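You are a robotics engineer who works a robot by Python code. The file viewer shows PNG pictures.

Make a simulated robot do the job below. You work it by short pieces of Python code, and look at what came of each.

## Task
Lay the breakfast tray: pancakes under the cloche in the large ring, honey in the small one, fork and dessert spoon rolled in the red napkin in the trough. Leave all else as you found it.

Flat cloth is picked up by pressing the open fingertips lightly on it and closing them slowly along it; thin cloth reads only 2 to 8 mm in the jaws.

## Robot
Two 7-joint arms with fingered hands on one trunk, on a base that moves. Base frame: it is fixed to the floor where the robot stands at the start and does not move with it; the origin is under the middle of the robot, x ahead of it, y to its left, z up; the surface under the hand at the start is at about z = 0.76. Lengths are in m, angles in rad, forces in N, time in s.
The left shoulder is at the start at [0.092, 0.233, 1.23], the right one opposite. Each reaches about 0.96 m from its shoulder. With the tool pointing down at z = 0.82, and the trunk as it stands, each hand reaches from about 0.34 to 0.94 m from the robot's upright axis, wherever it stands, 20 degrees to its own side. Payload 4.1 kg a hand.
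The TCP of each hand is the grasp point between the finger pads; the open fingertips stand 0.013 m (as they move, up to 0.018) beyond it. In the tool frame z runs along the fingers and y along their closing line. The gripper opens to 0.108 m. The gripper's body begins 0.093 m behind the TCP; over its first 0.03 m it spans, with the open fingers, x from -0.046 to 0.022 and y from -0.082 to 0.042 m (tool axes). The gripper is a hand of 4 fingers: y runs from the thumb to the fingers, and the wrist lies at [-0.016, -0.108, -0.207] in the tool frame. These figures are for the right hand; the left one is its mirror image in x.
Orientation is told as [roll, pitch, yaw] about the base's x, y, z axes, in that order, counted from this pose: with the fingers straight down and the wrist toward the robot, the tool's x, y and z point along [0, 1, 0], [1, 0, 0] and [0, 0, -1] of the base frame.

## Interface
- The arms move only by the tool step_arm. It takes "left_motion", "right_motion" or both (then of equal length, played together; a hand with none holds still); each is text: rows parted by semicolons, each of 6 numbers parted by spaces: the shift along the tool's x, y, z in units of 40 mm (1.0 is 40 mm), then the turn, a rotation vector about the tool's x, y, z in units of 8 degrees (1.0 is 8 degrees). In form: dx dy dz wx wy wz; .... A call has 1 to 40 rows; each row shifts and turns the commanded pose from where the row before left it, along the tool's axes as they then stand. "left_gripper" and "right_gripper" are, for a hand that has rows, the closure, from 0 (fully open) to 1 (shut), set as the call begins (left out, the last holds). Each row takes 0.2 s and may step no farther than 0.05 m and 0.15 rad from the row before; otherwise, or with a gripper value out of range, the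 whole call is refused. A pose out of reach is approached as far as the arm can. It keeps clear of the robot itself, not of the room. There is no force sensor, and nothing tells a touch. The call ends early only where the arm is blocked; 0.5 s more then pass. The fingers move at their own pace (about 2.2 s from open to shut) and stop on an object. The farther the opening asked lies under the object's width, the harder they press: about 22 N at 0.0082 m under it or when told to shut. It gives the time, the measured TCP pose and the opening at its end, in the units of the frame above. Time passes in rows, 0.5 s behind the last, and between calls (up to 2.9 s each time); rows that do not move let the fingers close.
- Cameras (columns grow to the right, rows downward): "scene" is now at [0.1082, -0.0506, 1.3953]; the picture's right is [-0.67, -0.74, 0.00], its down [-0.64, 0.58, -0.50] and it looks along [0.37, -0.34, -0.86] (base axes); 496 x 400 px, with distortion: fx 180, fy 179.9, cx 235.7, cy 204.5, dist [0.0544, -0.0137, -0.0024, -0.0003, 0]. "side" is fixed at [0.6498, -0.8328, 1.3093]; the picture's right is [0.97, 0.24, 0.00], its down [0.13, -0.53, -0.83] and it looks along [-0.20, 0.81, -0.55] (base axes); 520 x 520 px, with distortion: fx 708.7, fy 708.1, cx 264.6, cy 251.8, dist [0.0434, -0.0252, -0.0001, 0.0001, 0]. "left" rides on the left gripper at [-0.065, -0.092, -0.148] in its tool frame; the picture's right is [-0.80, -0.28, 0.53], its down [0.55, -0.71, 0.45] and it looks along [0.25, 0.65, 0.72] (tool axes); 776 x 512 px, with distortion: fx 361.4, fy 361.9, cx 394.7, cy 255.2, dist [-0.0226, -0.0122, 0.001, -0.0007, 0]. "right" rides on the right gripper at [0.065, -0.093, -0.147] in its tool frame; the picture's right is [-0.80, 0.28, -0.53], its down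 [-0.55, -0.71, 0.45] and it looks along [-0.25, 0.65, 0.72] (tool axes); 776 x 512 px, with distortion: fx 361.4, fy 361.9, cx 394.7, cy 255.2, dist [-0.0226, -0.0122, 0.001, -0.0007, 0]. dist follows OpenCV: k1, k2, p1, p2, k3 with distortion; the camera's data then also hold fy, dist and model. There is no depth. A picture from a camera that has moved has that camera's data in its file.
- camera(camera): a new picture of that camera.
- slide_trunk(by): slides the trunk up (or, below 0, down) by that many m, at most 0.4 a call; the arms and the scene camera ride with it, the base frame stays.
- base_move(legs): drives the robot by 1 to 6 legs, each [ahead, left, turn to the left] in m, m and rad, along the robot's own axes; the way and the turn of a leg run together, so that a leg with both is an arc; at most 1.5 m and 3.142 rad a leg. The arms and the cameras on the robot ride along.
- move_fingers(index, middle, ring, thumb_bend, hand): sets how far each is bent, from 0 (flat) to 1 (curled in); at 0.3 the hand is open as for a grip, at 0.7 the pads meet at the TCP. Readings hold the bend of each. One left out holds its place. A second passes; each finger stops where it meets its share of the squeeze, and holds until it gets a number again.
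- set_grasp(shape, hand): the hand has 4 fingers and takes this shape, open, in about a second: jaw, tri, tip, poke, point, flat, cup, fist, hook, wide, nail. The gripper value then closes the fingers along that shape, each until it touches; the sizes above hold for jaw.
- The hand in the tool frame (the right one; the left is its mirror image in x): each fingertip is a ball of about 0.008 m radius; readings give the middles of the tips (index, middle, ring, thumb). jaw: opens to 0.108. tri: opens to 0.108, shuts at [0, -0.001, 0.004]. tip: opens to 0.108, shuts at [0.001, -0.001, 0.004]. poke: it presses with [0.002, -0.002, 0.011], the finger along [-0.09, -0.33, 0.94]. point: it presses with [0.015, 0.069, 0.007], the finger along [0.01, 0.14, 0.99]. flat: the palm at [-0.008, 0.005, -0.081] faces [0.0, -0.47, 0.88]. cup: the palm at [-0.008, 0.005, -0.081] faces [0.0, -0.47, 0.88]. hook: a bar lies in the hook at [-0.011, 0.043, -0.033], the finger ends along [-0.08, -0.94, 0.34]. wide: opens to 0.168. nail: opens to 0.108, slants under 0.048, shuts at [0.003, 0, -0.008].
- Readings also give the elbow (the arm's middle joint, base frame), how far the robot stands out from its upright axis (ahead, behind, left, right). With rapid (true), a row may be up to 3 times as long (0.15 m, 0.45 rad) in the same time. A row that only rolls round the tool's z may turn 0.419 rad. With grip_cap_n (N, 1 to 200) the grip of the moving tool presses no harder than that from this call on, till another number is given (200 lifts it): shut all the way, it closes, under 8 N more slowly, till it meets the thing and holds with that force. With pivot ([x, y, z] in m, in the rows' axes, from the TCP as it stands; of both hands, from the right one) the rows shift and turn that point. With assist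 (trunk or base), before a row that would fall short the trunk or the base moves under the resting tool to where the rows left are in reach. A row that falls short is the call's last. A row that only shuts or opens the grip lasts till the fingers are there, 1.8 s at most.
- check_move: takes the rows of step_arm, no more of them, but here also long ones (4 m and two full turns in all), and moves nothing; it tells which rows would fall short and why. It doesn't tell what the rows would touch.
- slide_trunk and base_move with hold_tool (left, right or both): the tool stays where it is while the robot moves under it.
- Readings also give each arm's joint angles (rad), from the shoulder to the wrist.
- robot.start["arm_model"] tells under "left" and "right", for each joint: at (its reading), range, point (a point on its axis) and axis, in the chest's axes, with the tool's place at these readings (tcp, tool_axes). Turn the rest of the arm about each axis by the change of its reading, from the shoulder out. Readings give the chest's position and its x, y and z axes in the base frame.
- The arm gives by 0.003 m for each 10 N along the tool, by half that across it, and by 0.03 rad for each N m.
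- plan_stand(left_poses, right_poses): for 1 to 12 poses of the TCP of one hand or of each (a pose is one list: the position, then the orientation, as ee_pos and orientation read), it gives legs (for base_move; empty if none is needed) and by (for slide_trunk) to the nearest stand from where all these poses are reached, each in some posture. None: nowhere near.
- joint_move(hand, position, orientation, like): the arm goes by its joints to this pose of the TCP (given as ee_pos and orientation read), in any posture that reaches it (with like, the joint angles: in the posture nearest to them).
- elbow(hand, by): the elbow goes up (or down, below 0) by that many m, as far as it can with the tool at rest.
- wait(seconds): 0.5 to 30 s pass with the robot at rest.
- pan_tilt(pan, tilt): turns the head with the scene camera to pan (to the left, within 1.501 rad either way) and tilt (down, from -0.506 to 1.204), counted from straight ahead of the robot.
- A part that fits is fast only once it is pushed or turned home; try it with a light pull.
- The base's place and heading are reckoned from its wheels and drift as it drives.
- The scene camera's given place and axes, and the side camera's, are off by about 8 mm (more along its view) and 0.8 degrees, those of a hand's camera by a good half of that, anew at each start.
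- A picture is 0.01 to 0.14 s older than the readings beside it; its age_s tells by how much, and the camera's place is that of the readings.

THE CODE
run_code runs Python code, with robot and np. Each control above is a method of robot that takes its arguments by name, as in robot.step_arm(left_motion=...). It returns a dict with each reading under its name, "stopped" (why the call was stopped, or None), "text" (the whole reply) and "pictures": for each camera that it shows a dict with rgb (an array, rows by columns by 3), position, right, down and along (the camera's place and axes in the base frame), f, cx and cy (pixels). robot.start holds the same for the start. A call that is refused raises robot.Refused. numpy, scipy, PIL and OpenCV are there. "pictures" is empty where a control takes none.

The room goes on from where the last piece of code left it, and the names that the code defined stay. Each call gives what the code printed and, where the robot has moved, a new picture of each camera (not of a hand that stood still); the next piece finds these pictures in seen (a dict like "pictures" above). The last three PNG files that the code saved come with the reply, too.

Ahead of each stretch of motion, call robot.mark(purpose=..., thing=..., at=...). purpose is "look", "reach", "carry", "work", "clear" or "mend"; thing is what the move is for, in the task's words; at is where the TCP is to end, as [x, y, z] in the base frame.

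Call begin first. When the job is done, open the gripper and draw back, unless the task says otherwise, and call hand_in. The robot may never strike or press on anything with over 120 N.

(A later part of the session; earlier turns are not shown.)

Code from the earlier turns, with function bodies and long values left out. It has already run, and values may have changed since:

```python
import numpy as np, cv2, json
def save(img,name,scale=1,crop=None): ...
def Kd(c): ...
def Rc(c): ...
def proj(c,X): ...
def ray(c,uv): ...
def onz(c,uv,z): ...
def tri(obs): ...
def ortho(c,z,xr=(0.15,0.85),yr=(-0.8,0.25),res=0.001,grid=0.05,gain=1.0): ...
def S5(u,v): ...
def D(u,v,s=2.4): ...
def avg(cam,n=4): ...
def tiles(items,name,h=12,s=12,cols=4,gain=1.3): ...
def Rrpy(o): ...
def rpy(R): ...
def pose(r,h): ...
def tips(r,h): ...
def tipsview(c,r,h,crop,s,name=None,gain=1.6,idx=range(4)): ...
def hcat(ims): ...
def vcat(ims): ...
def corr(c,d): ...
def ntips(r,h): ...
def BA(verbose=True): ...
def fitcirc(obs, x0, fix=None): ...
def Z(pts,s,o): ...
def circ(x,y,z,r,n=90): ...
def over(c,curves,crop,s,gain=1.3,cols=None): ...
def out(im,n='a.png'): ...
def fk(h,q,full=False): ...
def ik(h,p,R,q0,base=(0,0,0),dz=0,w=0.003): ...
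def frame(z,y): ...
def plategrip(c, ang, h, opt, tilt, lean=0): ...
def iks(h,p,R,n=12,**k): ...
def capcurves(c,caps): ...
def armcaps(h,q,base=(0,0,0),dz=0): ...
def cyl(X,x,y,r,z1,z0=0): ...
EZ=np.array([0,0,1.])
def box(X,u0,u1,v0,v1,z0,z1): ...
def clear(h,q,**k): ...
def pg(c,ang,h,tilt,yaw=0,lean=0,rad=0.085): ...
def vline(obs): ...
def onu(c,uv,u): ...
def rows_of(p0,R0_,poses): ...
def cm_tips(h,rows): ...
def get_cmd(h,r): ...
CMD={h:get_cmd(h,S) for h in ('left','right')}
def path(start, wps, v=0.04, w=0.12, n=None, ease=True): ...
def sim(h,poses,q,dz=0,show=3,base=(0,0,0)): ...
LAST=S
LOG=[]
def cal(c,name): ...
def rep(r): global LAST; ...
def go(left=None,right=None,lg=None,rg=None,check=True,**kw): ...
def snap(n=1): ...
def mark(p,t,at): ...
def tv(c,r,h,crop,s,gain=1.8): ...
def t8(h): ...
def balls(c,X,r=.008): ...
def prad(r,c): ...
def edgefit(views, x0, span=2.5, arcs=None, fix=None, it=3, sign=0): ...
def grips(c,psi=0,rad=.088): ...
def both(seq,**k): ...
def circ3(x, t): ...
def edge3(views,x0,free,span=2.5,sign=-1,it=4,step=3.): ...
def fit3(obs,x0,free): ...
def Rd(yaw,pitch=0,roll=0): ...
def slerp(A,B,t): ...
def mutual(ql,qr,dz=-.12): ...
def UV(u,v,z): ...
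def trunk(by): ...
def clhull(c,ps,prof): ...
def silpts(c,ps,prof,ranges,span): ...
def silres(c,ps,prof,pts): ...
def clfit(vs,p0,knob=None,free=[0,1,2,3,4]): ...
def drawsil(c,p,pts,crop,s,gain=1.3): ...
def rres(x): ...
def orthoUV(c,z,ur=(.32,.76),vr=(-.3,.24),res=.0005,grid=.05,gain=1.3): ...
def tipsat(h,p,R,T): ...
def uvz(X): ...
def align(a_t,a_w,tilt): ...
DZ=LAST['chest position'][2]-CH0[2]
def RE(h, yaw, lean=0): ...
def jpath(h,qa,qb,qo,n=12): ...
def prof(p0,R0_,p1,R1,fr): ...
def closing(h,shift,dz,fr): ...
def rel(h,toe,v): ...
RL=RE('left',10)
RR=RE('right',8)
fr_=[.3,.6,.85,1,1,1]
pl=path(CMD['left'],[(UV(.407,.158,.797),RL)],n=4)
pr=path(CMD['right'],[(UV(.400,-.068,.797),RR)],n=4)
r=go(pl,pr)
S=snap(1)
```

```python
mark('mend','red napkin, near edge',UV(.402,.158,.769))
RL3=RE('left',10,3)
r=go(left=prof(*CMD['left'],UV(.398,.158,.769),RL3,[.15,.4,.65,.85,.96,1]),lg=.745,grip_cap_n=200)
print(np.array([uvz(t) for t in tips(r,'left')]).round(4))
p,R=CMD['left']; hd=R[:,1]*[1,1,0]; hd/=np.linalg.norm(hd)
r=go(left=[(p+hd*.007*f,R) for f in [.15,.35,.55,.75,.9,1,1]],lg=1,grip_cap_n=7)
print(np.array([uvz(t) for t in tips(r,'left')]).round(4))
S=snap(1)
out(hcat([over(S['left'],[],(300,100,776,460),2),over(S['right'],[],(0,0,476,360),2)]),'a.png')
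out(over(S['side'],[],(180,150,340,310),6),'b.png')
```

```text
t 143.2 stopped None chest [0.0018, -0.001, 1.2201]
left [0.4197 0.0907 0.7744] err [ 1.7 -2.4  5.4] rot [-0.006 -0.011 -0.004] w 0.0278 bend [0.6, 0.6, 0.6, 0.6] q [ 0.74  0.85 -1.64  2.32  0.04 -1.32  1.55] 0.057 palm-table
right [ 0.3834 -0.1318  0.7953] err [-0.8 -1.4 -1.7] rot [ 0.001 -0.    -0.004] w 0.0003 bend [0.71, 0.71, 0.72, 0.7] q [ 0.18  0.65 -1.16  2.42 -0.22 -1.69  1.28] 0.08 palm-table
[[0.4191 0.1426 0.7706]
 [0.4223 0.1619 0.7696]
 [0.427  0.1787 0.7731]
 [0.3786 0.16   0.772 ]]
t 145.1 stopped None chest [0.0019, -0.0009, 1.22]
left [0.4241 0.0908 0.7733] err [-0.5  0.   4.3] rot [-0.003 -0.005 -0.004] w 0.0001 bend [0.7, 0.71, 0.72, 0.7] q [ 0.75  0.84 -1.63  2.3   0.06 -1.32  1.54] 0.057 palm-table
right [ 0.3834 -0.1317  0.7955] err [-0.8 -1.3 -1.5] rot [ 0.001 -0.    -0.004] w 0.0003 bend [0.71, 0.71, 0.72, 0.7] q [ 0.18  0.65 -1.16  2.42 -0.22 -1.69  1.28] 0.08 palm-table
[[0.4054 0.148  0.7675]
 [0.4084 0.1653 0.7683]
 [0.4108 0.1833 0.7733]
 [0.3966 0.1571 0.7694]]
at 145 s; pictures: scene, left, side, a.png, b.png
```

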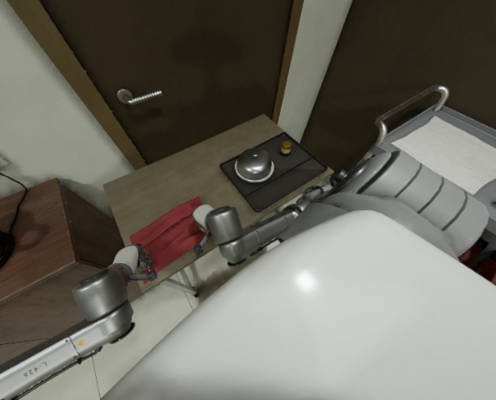

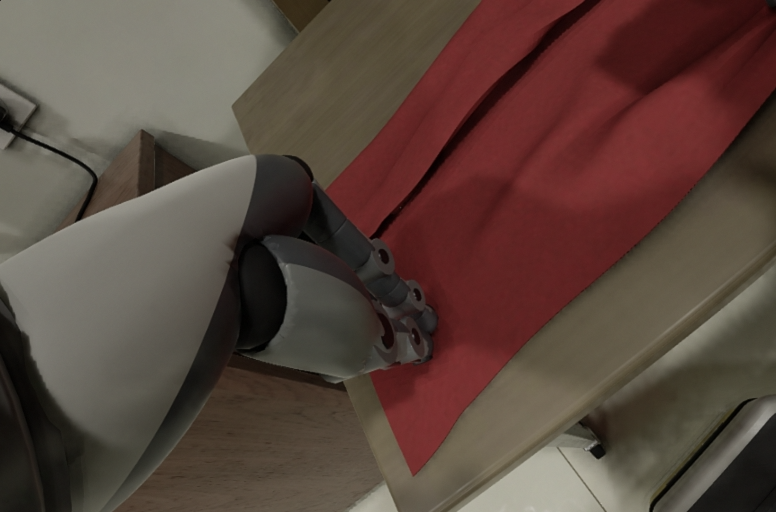

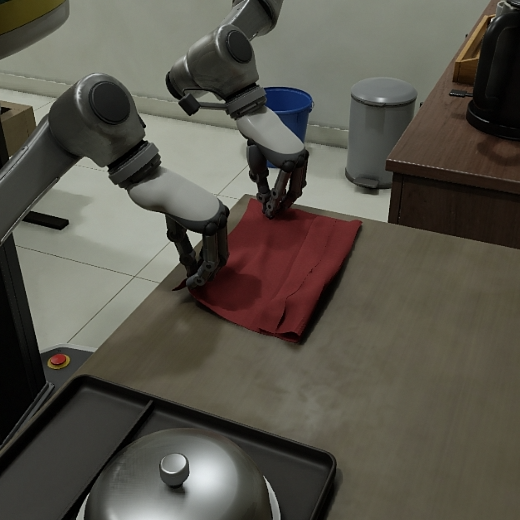

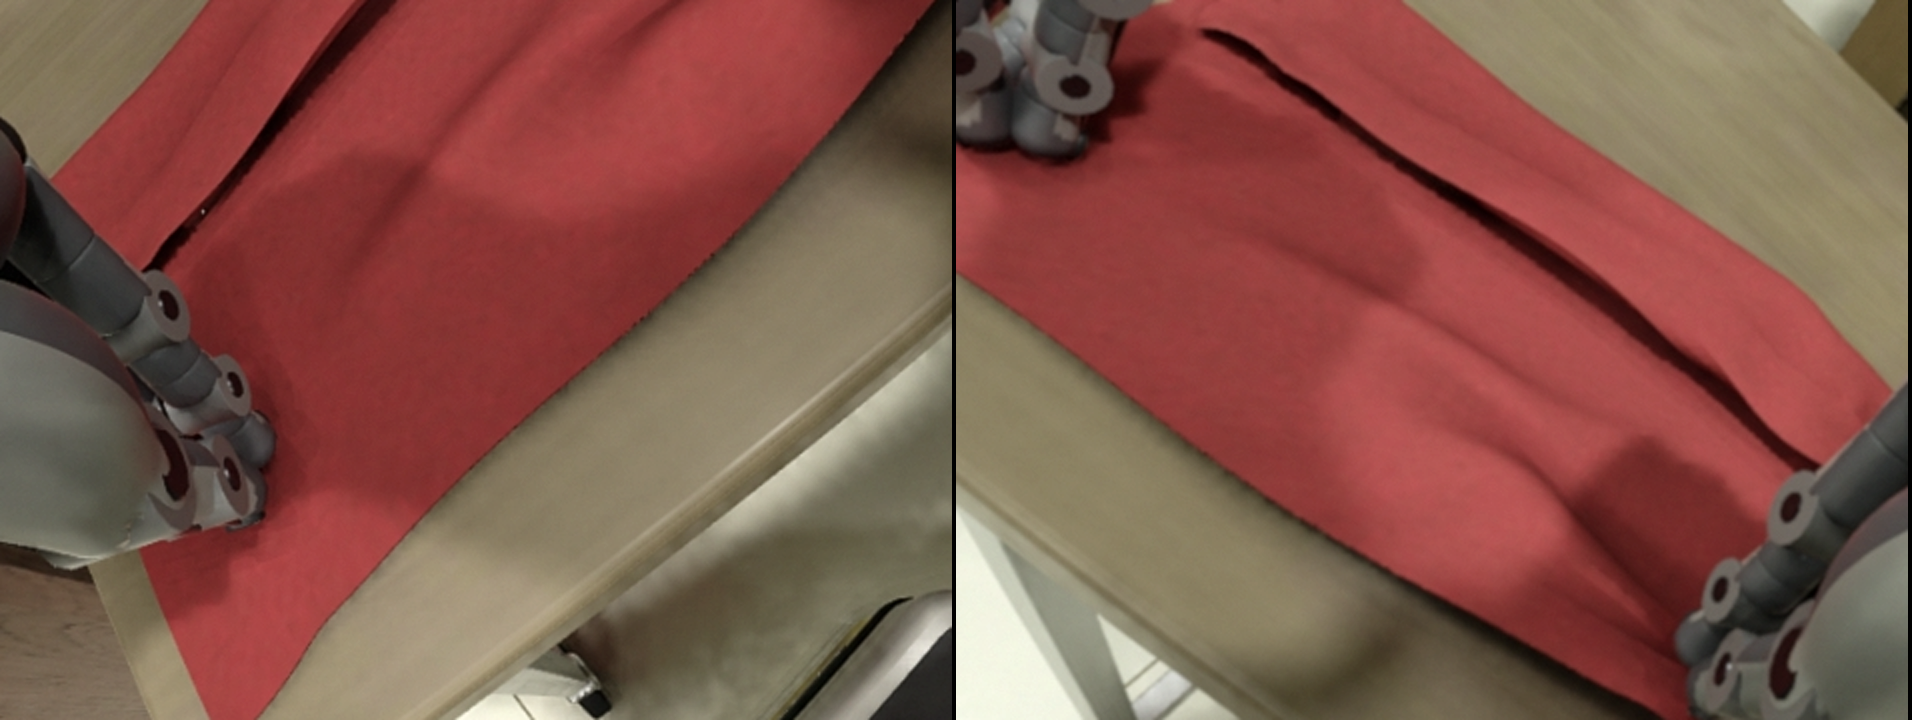

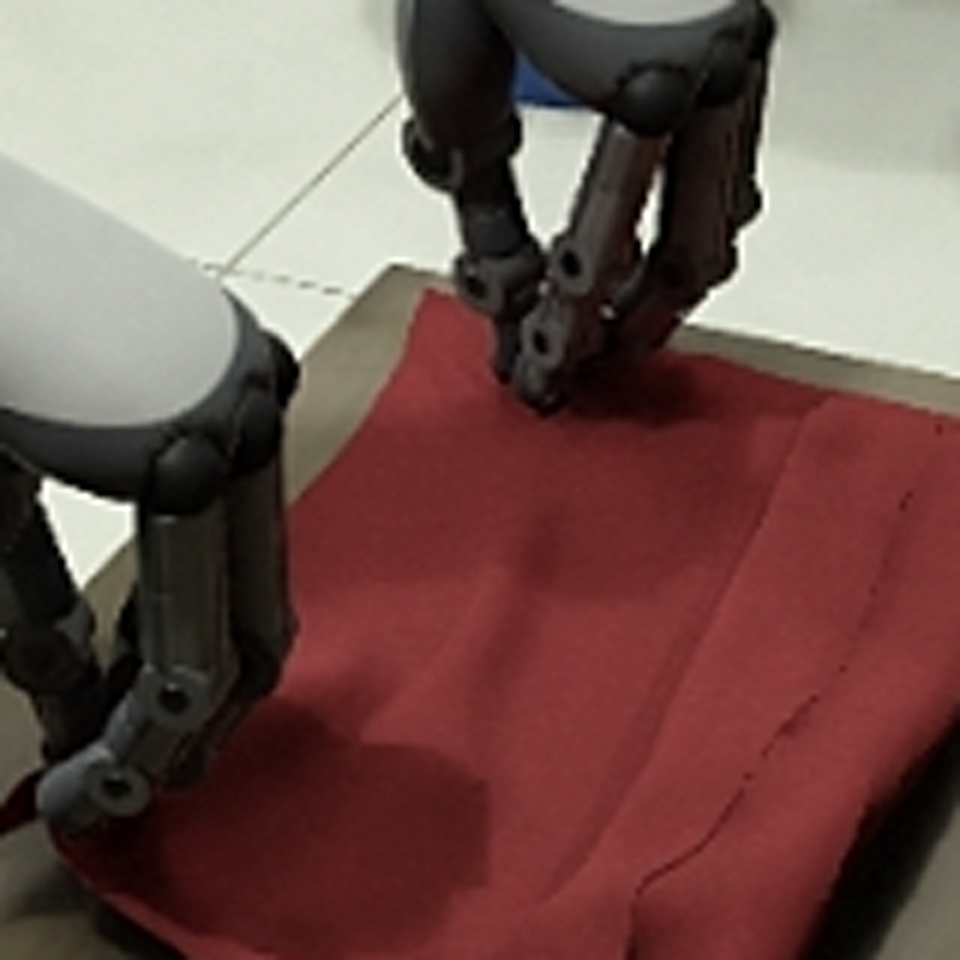

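```python
out(orthoUV(S['left'],.762,ur=(.32,.60),vr=(-.10,.22),res=.0003,grid=.02,gain=1.7),'b.png')
for r_ in LOG[-2:]:
    print(r_['t'],[np.round(np.array(r_[h+'_fingertips']),4).tolist() for h in ('left',)])
out(hcat([over(S['right'],[],(0,0,110,110),8,gain=1.8),over(S['left'],[],(350,270,470,380),8,gain=2.2)]),'a.png')
```

```text
143.2 [[[-0.0097, 0.0212, 0.0031], [0.0099, 0.021, 0.0039], [0.0272, 0.0225, 0.0001], [0.0002, -0.0217, 0.0032]]]
145.1 [[[-0.0084, 0.0028, 0.0058], [0.0092, 0.0026, 0.0048], [0.0273, 0.0016, -0.0003], [-0.001, -0.0076, 0.0043]]]
at 145 s; pictures: b.png, a.png
```

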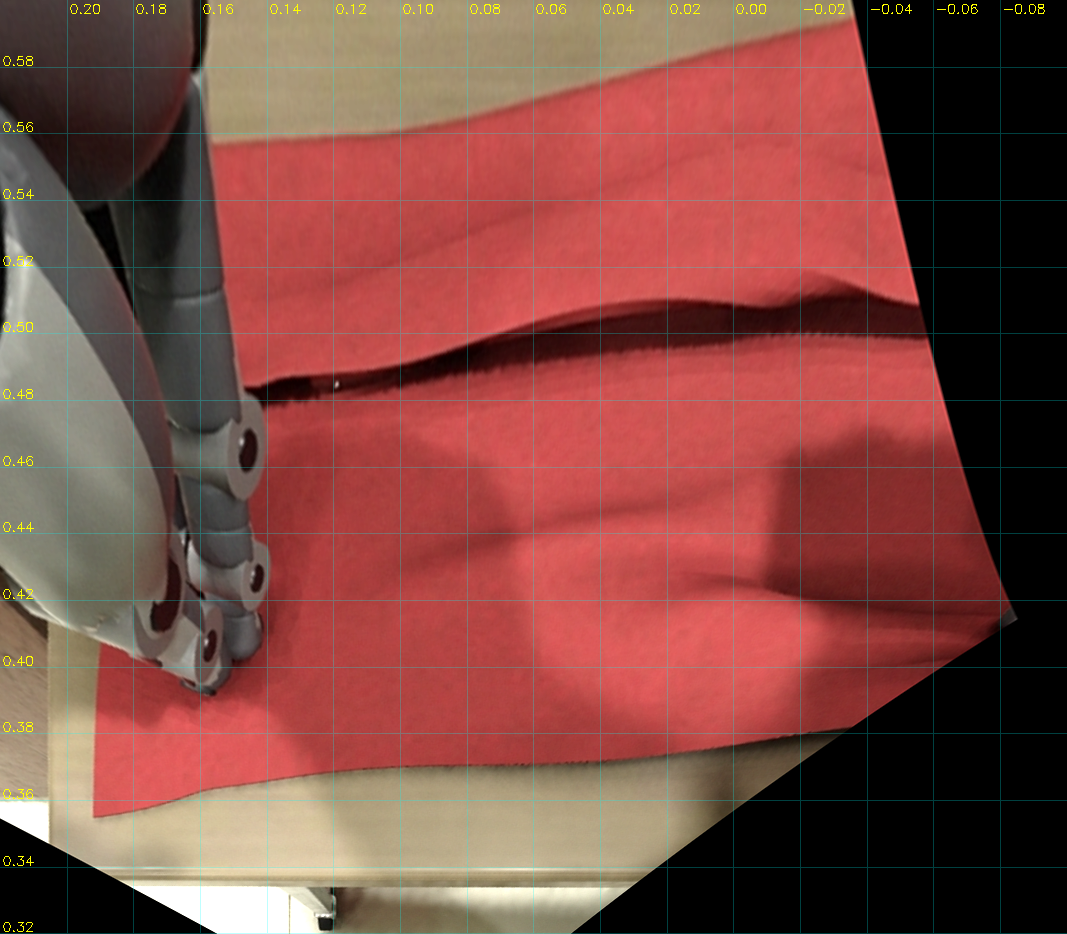

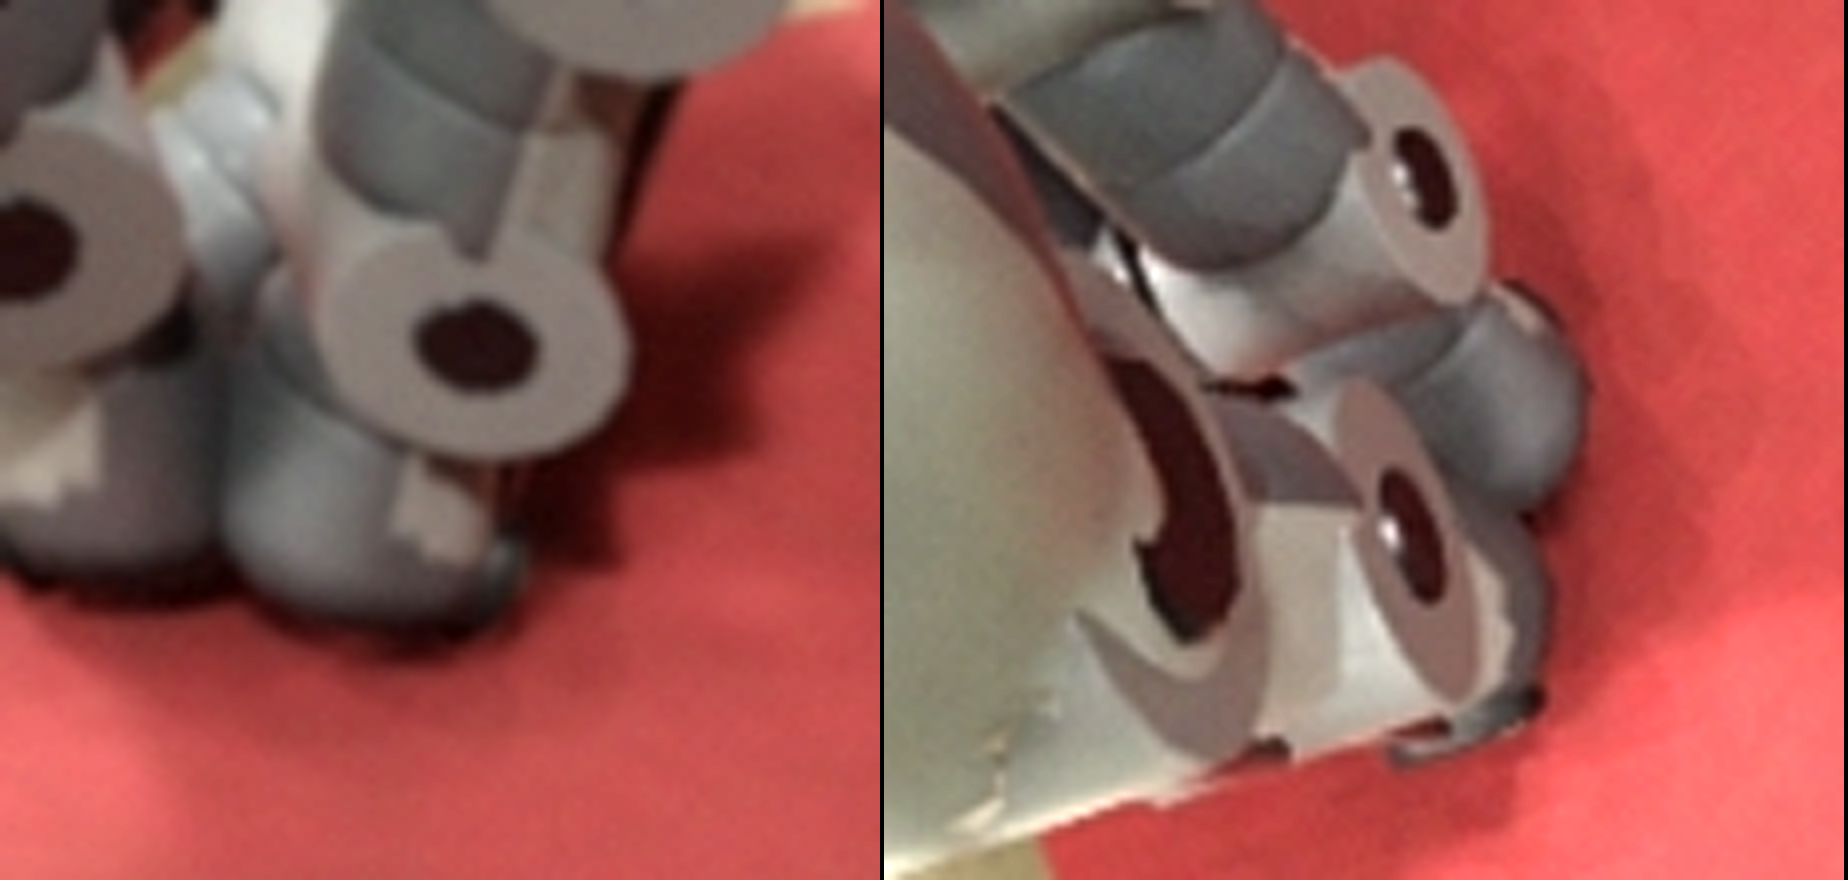

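```python
RL1=RE('left',10,1.3)
p0,R0L=CMD['left']
ps=[(p0+EZ*.006,R0L),(UV(.400,.157,.781),RE('left',10,2.4)),(UV(.392,.157,.782),RE('left',10,1.8)),(UV(.387,.157,.779),RL1),(UV(.3865,.157,.773),RL1),(UV(.3865,.157,.769),RL1),(UV(.3865,.157,.7677),RL1)]
r=go(left=ps[:2])
r=go(left=ps[2:],lg=.72,grip_cap_n=200)
print(np.array([uvz(t) for t in tips(r,'left')]).round(4)); print(r['left_fingertips'])
S=snap(1)
out(hcat([over(S['right'],[],(0,0,130,130),7,gain=1.8),over(S['left'],[],(340,260,490,410),6,gain=2.2)]),'a.png')
```

```text
t 147.8 stopped None chest [0.0023, 0.0001, 1.2205]
left [0.4192 0.0935 0.7801] err [-0.6  1.7 -0.9] rot [ 0.004  0.002 -0.002] w 0.0001 bend [0.69, 0.72, 0.72, 0.7] q [ 0.75  0.85 -1.64  2.34  0.05 -1.34  1.55] 0.064 palm-table
right [ 0.3833 -0.1316  0.7957] err [-0.9 -1.2 -1.3] rot [ 0.001 -0.    -0.004] w 0.0003 bend [0.71, 0.71, 0.72, 0.7] q [ 0.18  0.65 -1.16  2.42 -0.22 -1.69  1.28] 0.081 palm-table
t 149.4 stopped None chest [0.0018, 0.0002, 1.2206]
left [0.4077 0.0938 0.7738] err [ 1.2 -0.1  6.1] rot [-0.003 -0.008 -0.001] w 0.0297 bend [0.6, 0.59, 0.59, 0.59] q [ 0.71  0.85 -1.66  2.33 -0.04 -1.35  1.56] 0.057 palm-table
right [ 0.3834 -0.1315  0.7954] err [-0.8 -1.1 -1.6] rot [ 0.001 -0.    -0.004] w 0.0003 bend [0.71, 0.71, 0.72, 0.7] q [ 0.18  0.65 -1.16  2.41 -0.22 -1.69  1.28] 0.08 palm-table
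[[0.4076 0.1461 0.7696]
 [0.4124 0.1634 0.7694]
 [0.4152 0.1794 0.7741]
 [0.366  0.1618 0.771 ]]
[[-0.0074, 0.0215, 0.0039], [0.0105, 0.0233, 0.004], [0.0267, 0.0232, -0.0007], [0.0008, -0.0222, 0.0031]]
at 149 s; pictures: scene, left, side, a.png
```

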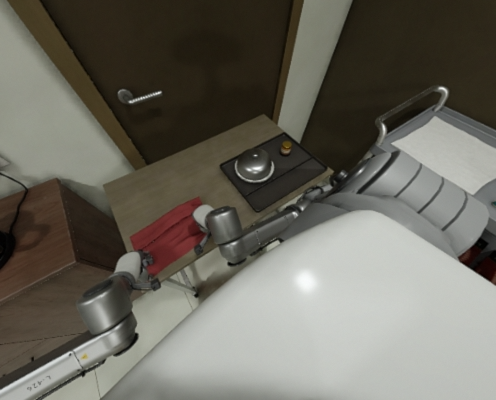

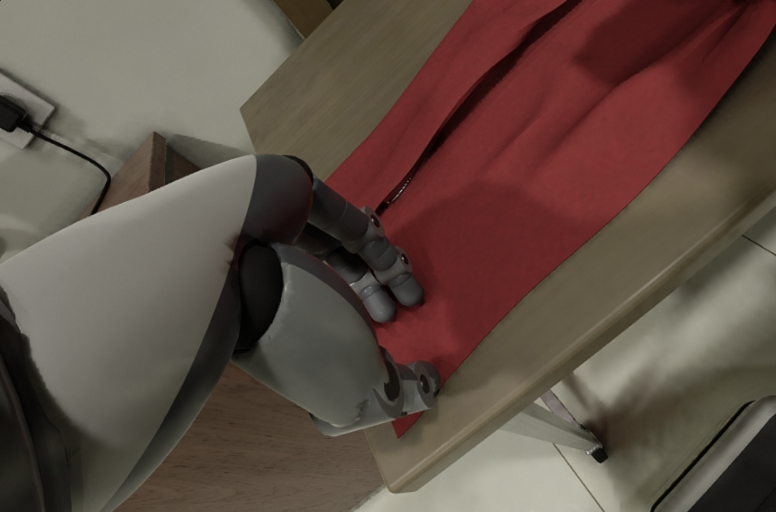

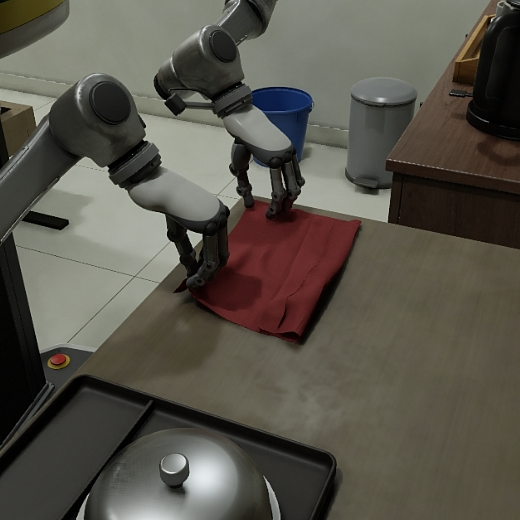

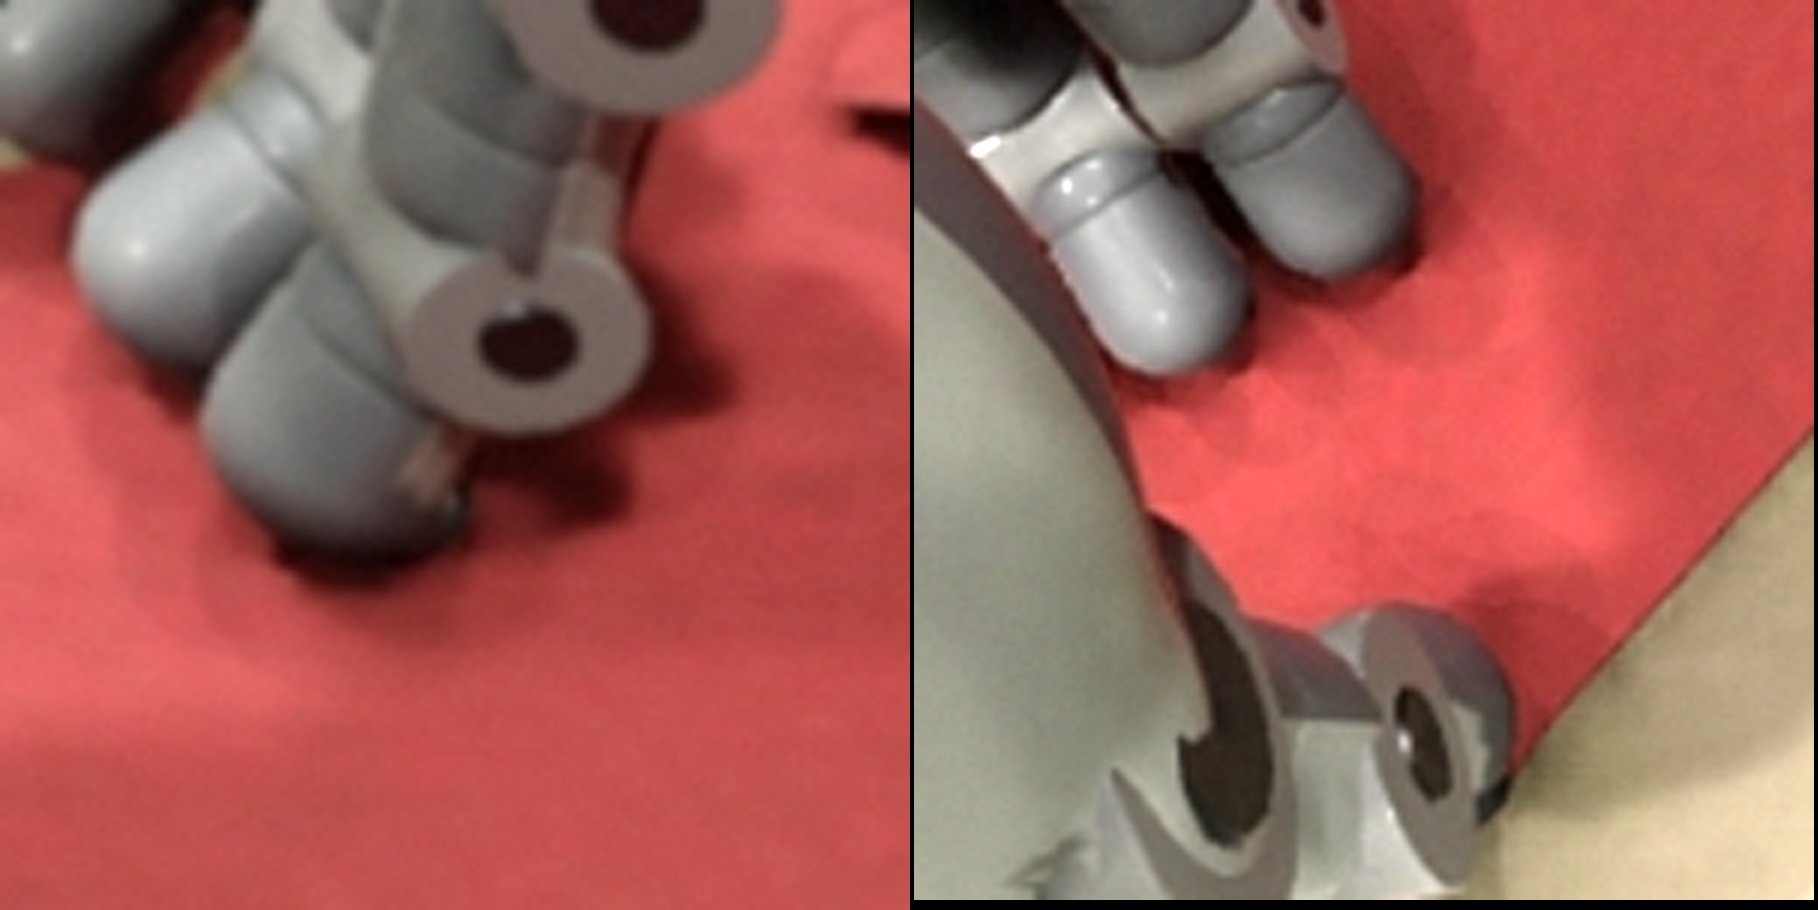

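```python
p,R=CMD['left']; hd=R[:,1]*[1,1,0]; hd/=np.linalg.norm(hd)
r=go(left=[(p+hd*.011*f,R) for f in [.17,.37,.57,.77,.93,1,1]],lg=1,grip_cap_n=7)
print(np.array([uvz(t) for t in tips(r,'left')]).round(4))
S=snap(1)
out(hcat([over(S['right'],[],(0,0,130,130),7,gain=1.8),over(S['left'],[],(320,210,560,450),3.8,gain=2.2)]),'a.png')
```

```text
t 151.3 stopped None chest [0.0009, -0.0003, 1.2194]
left [0.4168 0.0906 0.7734] err [-0.1  0.3  5.7] rot [ 0.001  0.005 -0.005] w 0.0 bend [0.7, 0.71, 0.72, 0.7] q [ 0.74  0.84 -1.65  2.32  0.01 -1.33  1.56] 0.057 palm-table
right [ 0.3833 -0.1317  0.7955] err [-0.9 -1.3 -1.5] rot [ 0.001 -0.    -0.004] w 0.0003 bend [0.71, 0.71, 0.72, 0.7] q [ 0.18  0.65 -1.16  2.42 -0.22 -1.69  1.28] 0.08 palm-table
[[0.3988 0.1462 0.7688]
 [0.4005 0.1645 0.7683]
 [0.4024 0.182  0.7728]
 [0.386  0.1563 0.7699]]
at 152 s; pictures: scene, left, side, a.png
```

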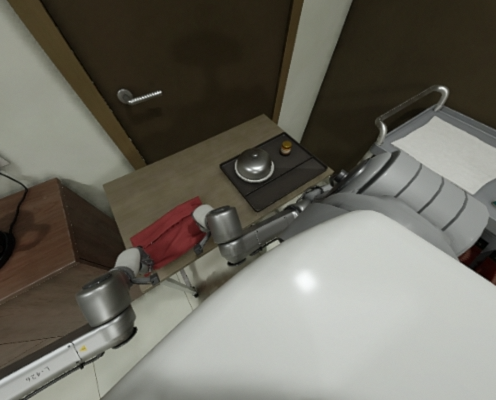

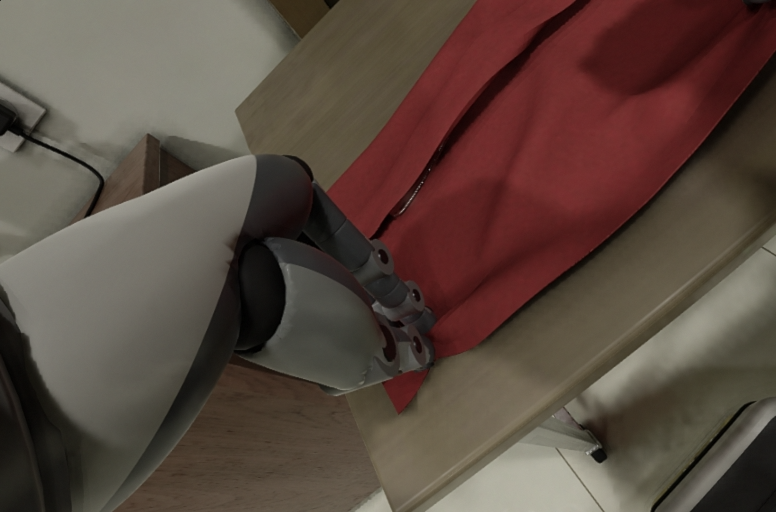

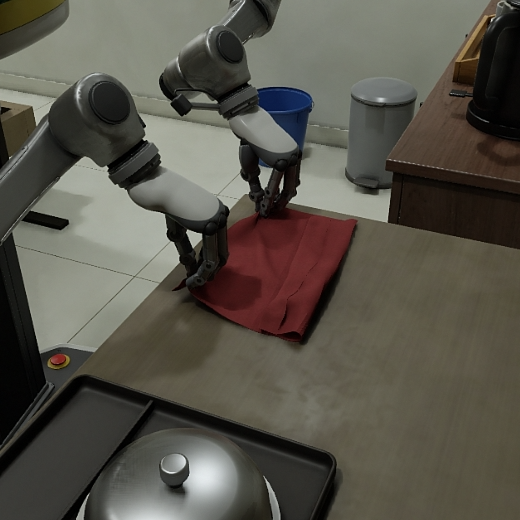

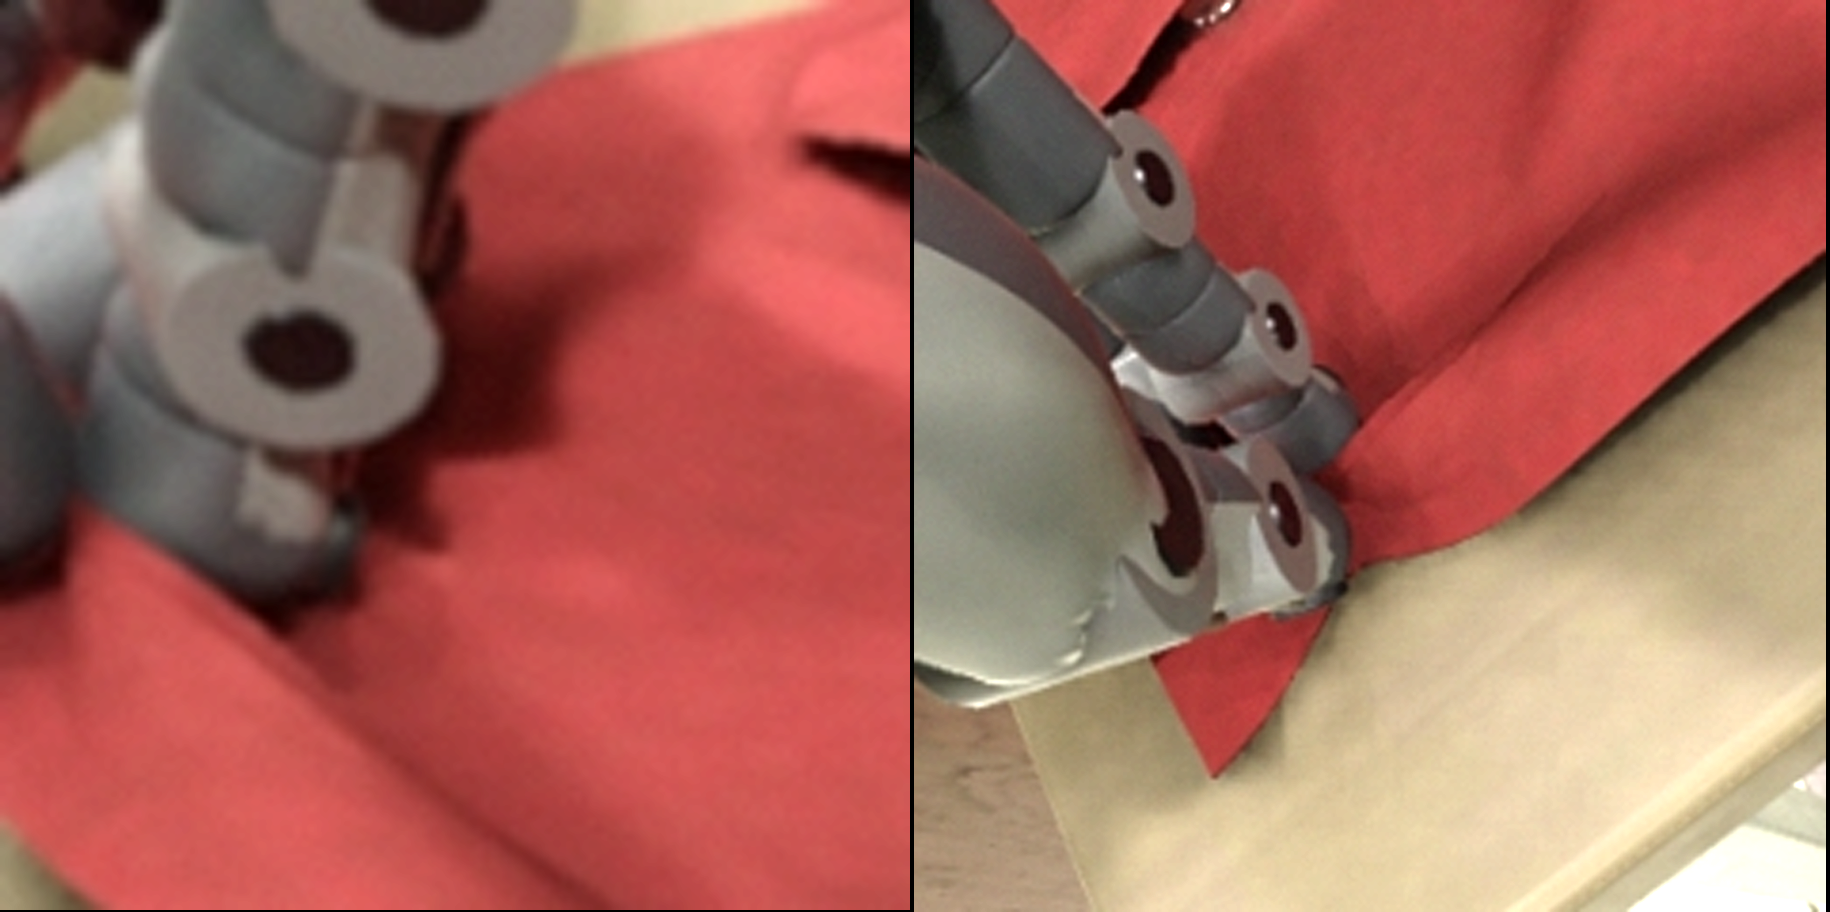

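```python
mark('work','red napkin, lay the near edge over the bundle',UV(.605,-.068,.785))
pl=path(CMD['left'],[(UV(.403,.157,.797),RE('left',10,2)),(UV(.432,.157,.826),RE('left',10,5)),(UV(.475,.157,.85),RE('left',10,10)),(UV(.508,.157,.868),RE('left',10,14))],n=11)
pr=path(CMD['right'],[(UV(.408,-.068,.808),RE('right',8,2)),(UV(.438,-.068,.836),RE('right',8,5)),(UV(.483,-.068,.866),RE('right',8,10)),(UV(.514,-.068,.882),RE('right',8,14))],n=11)
q3=sim('left',pl,LAST['left_joint angles'],dz=DZ,show=5); q4=sim('right',pr,LAST['right_joint angles'],dz=DZ,show=5); print(mutual(q3,q4,DZ))
r=go(pl,pr)
S=snap(1)
out(hcat([over(S['left'],[],(250,0,776,512),1.7),over(S['right'],[],(0,0,526,512),1.7)]),'a.png')
out(over(S['side'],[],(200,150,400,370),4.5,gain=1.7),'b.png')
```

```text
0 0.000 [ 0.74  0.84 -1.65  2.31  0.02 -1.33  1.56] [0.31 0.48 1.03] 0.057 palm-table
5 0.000 [ 0.93  0.87 -1.54  2.34  0.38 -1.32  1.5 ] [0.36 0.47 1.09] 0.114 palm-table
10 0.000 [ 1.1   0.85 -1.44  2.18  0.78 -1.25  1.36] [0.4  0.45 1.14] 0.144 palm-table
0 0.000 [ 0.2   0.64 -1.14  2.42 -0.17 -1.71  1.28] [ 0.16 -0.44  0.91] 0.084 palm-table
5 0.000 [ 0.36  0.63 -0.92  2.43  0.2  -1.83  1.22] [ 0.23 -0.44  0.93] 0.097 upper-tray
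10 0.000 [ 0.49  0.61 -0.74  2.31  0.52 -1.87  1.16] [ 0.28 -0.43  0.95] 0.113 upper-cloche
(0.079, 'cam', 'cam')
t 154.5 stopped None chest [0.0044, -0.0002, 1.2203]
left [0.5255 0.074  0.868 ] err [-0.9 -0.7  0. ] rot [ 0.001 -0.003  0.   ] w 0.0 bend [0.7, 0.71, 0.72, 0.7] q [ 1.1   0.85 -1.44  2.2   0.77 -1.27  1.37] 0.149 palm-table
right [ 0.4981 -0.1482  0.8798] err [ 1.3  0.2 -2.2] rot [ 0.002 -0.002  0.001] w 0.0003 bend [0.71, 0.71, 0.72, 0.7] q [ 0.51  0.64 -0.76  2.33  0.53 -1.86  1.19] 0.114 upper-cloche
at 155 s; pictures: scene, right, left, side, a.png, b.png
```

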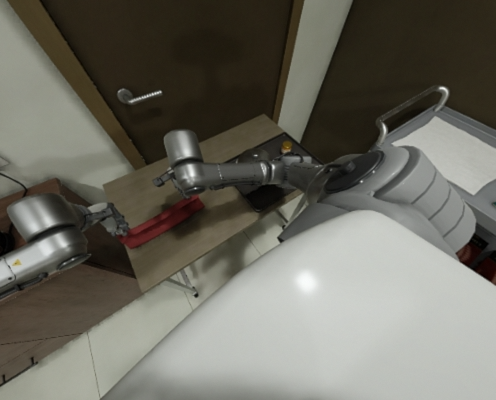

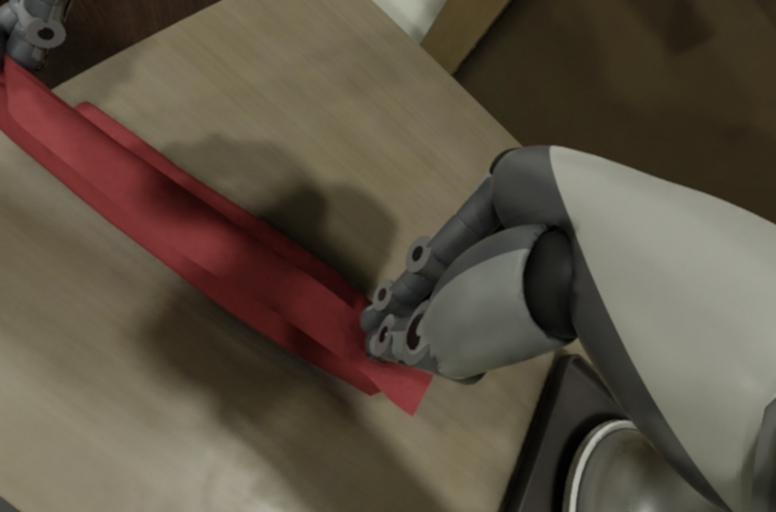

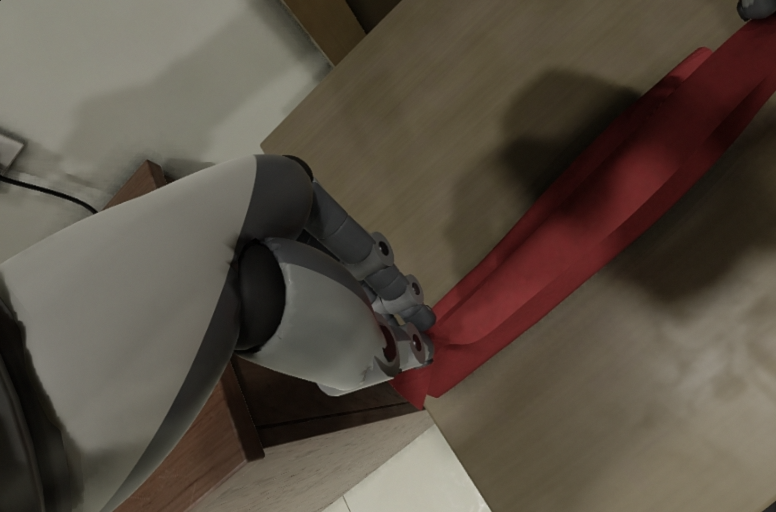

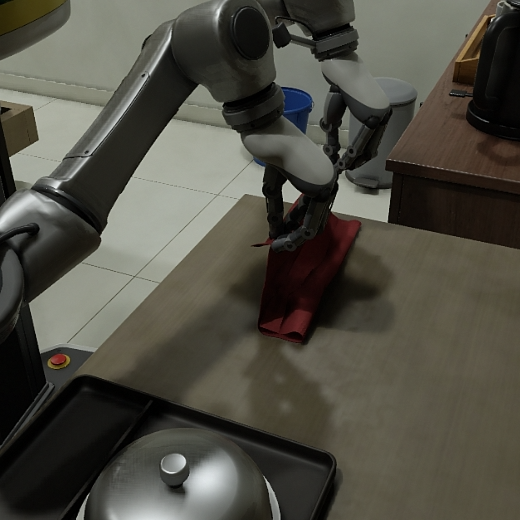

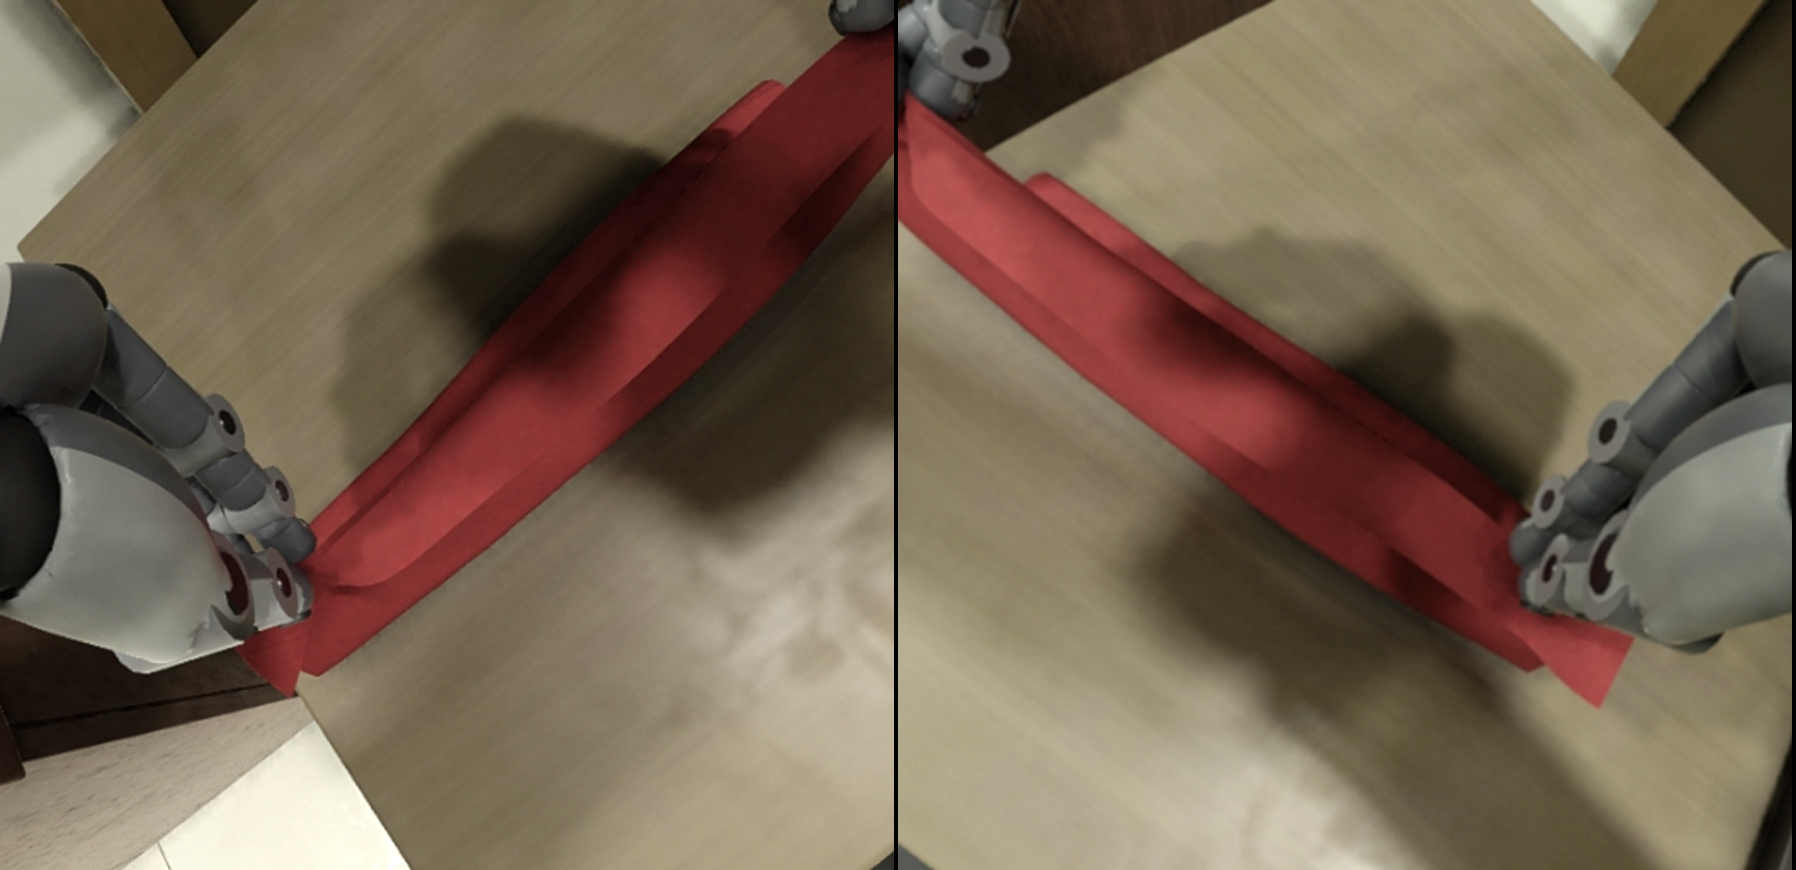

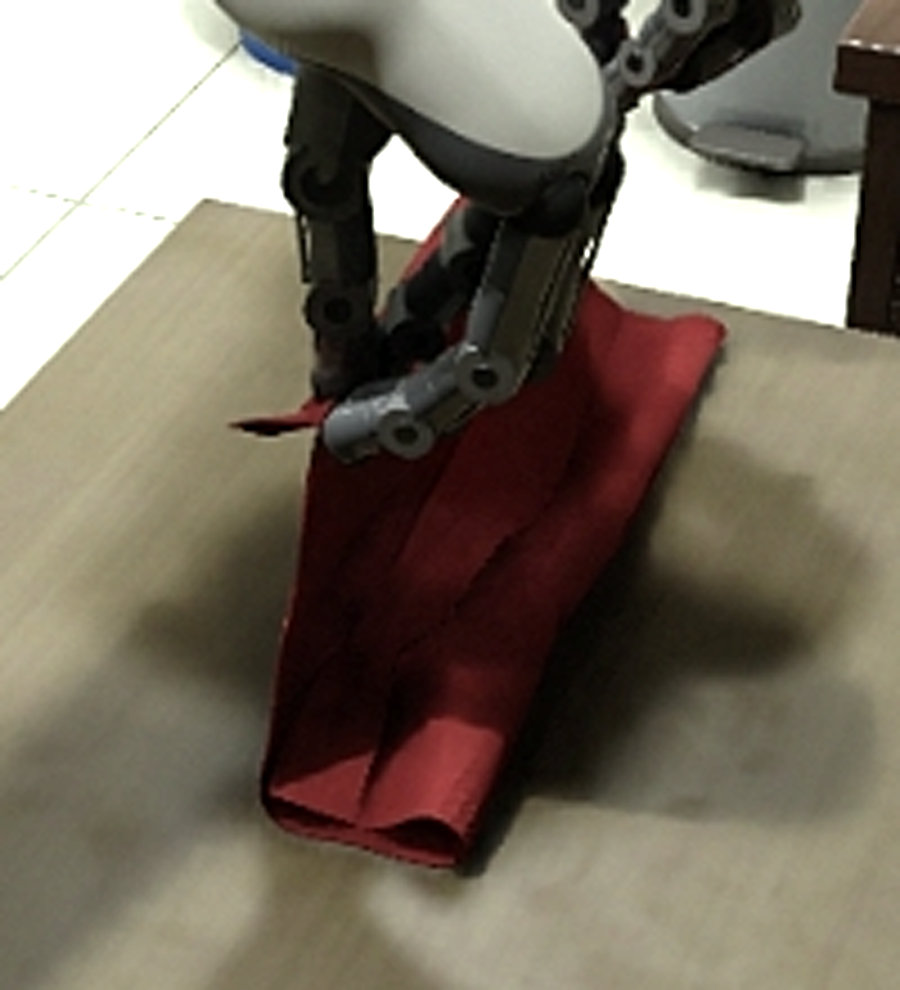

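```python
out(hcat([orthoUV(S['left'],.766,ur=(.44,.62),vr=(-.14,.22),res=.0004,grid=.02,gain=1.9),orthoUV(S['right'],.766,ur=(.44,.62),vr=(-.14,.22),res=.0004,grid=.02,gain=1.5)]),'b.png')
out(orthoUV(S['side'],.764,ur=(.42,.62),vr=(-.16,.24),res=.0003,grid=.02,gain=2),'a.png')
out(over(S['scene'],[],(110,170,240,270),8,gain=1.6),'c.png')
```

```text
at 155 s; pictures: b.png, a.png, c.png
```

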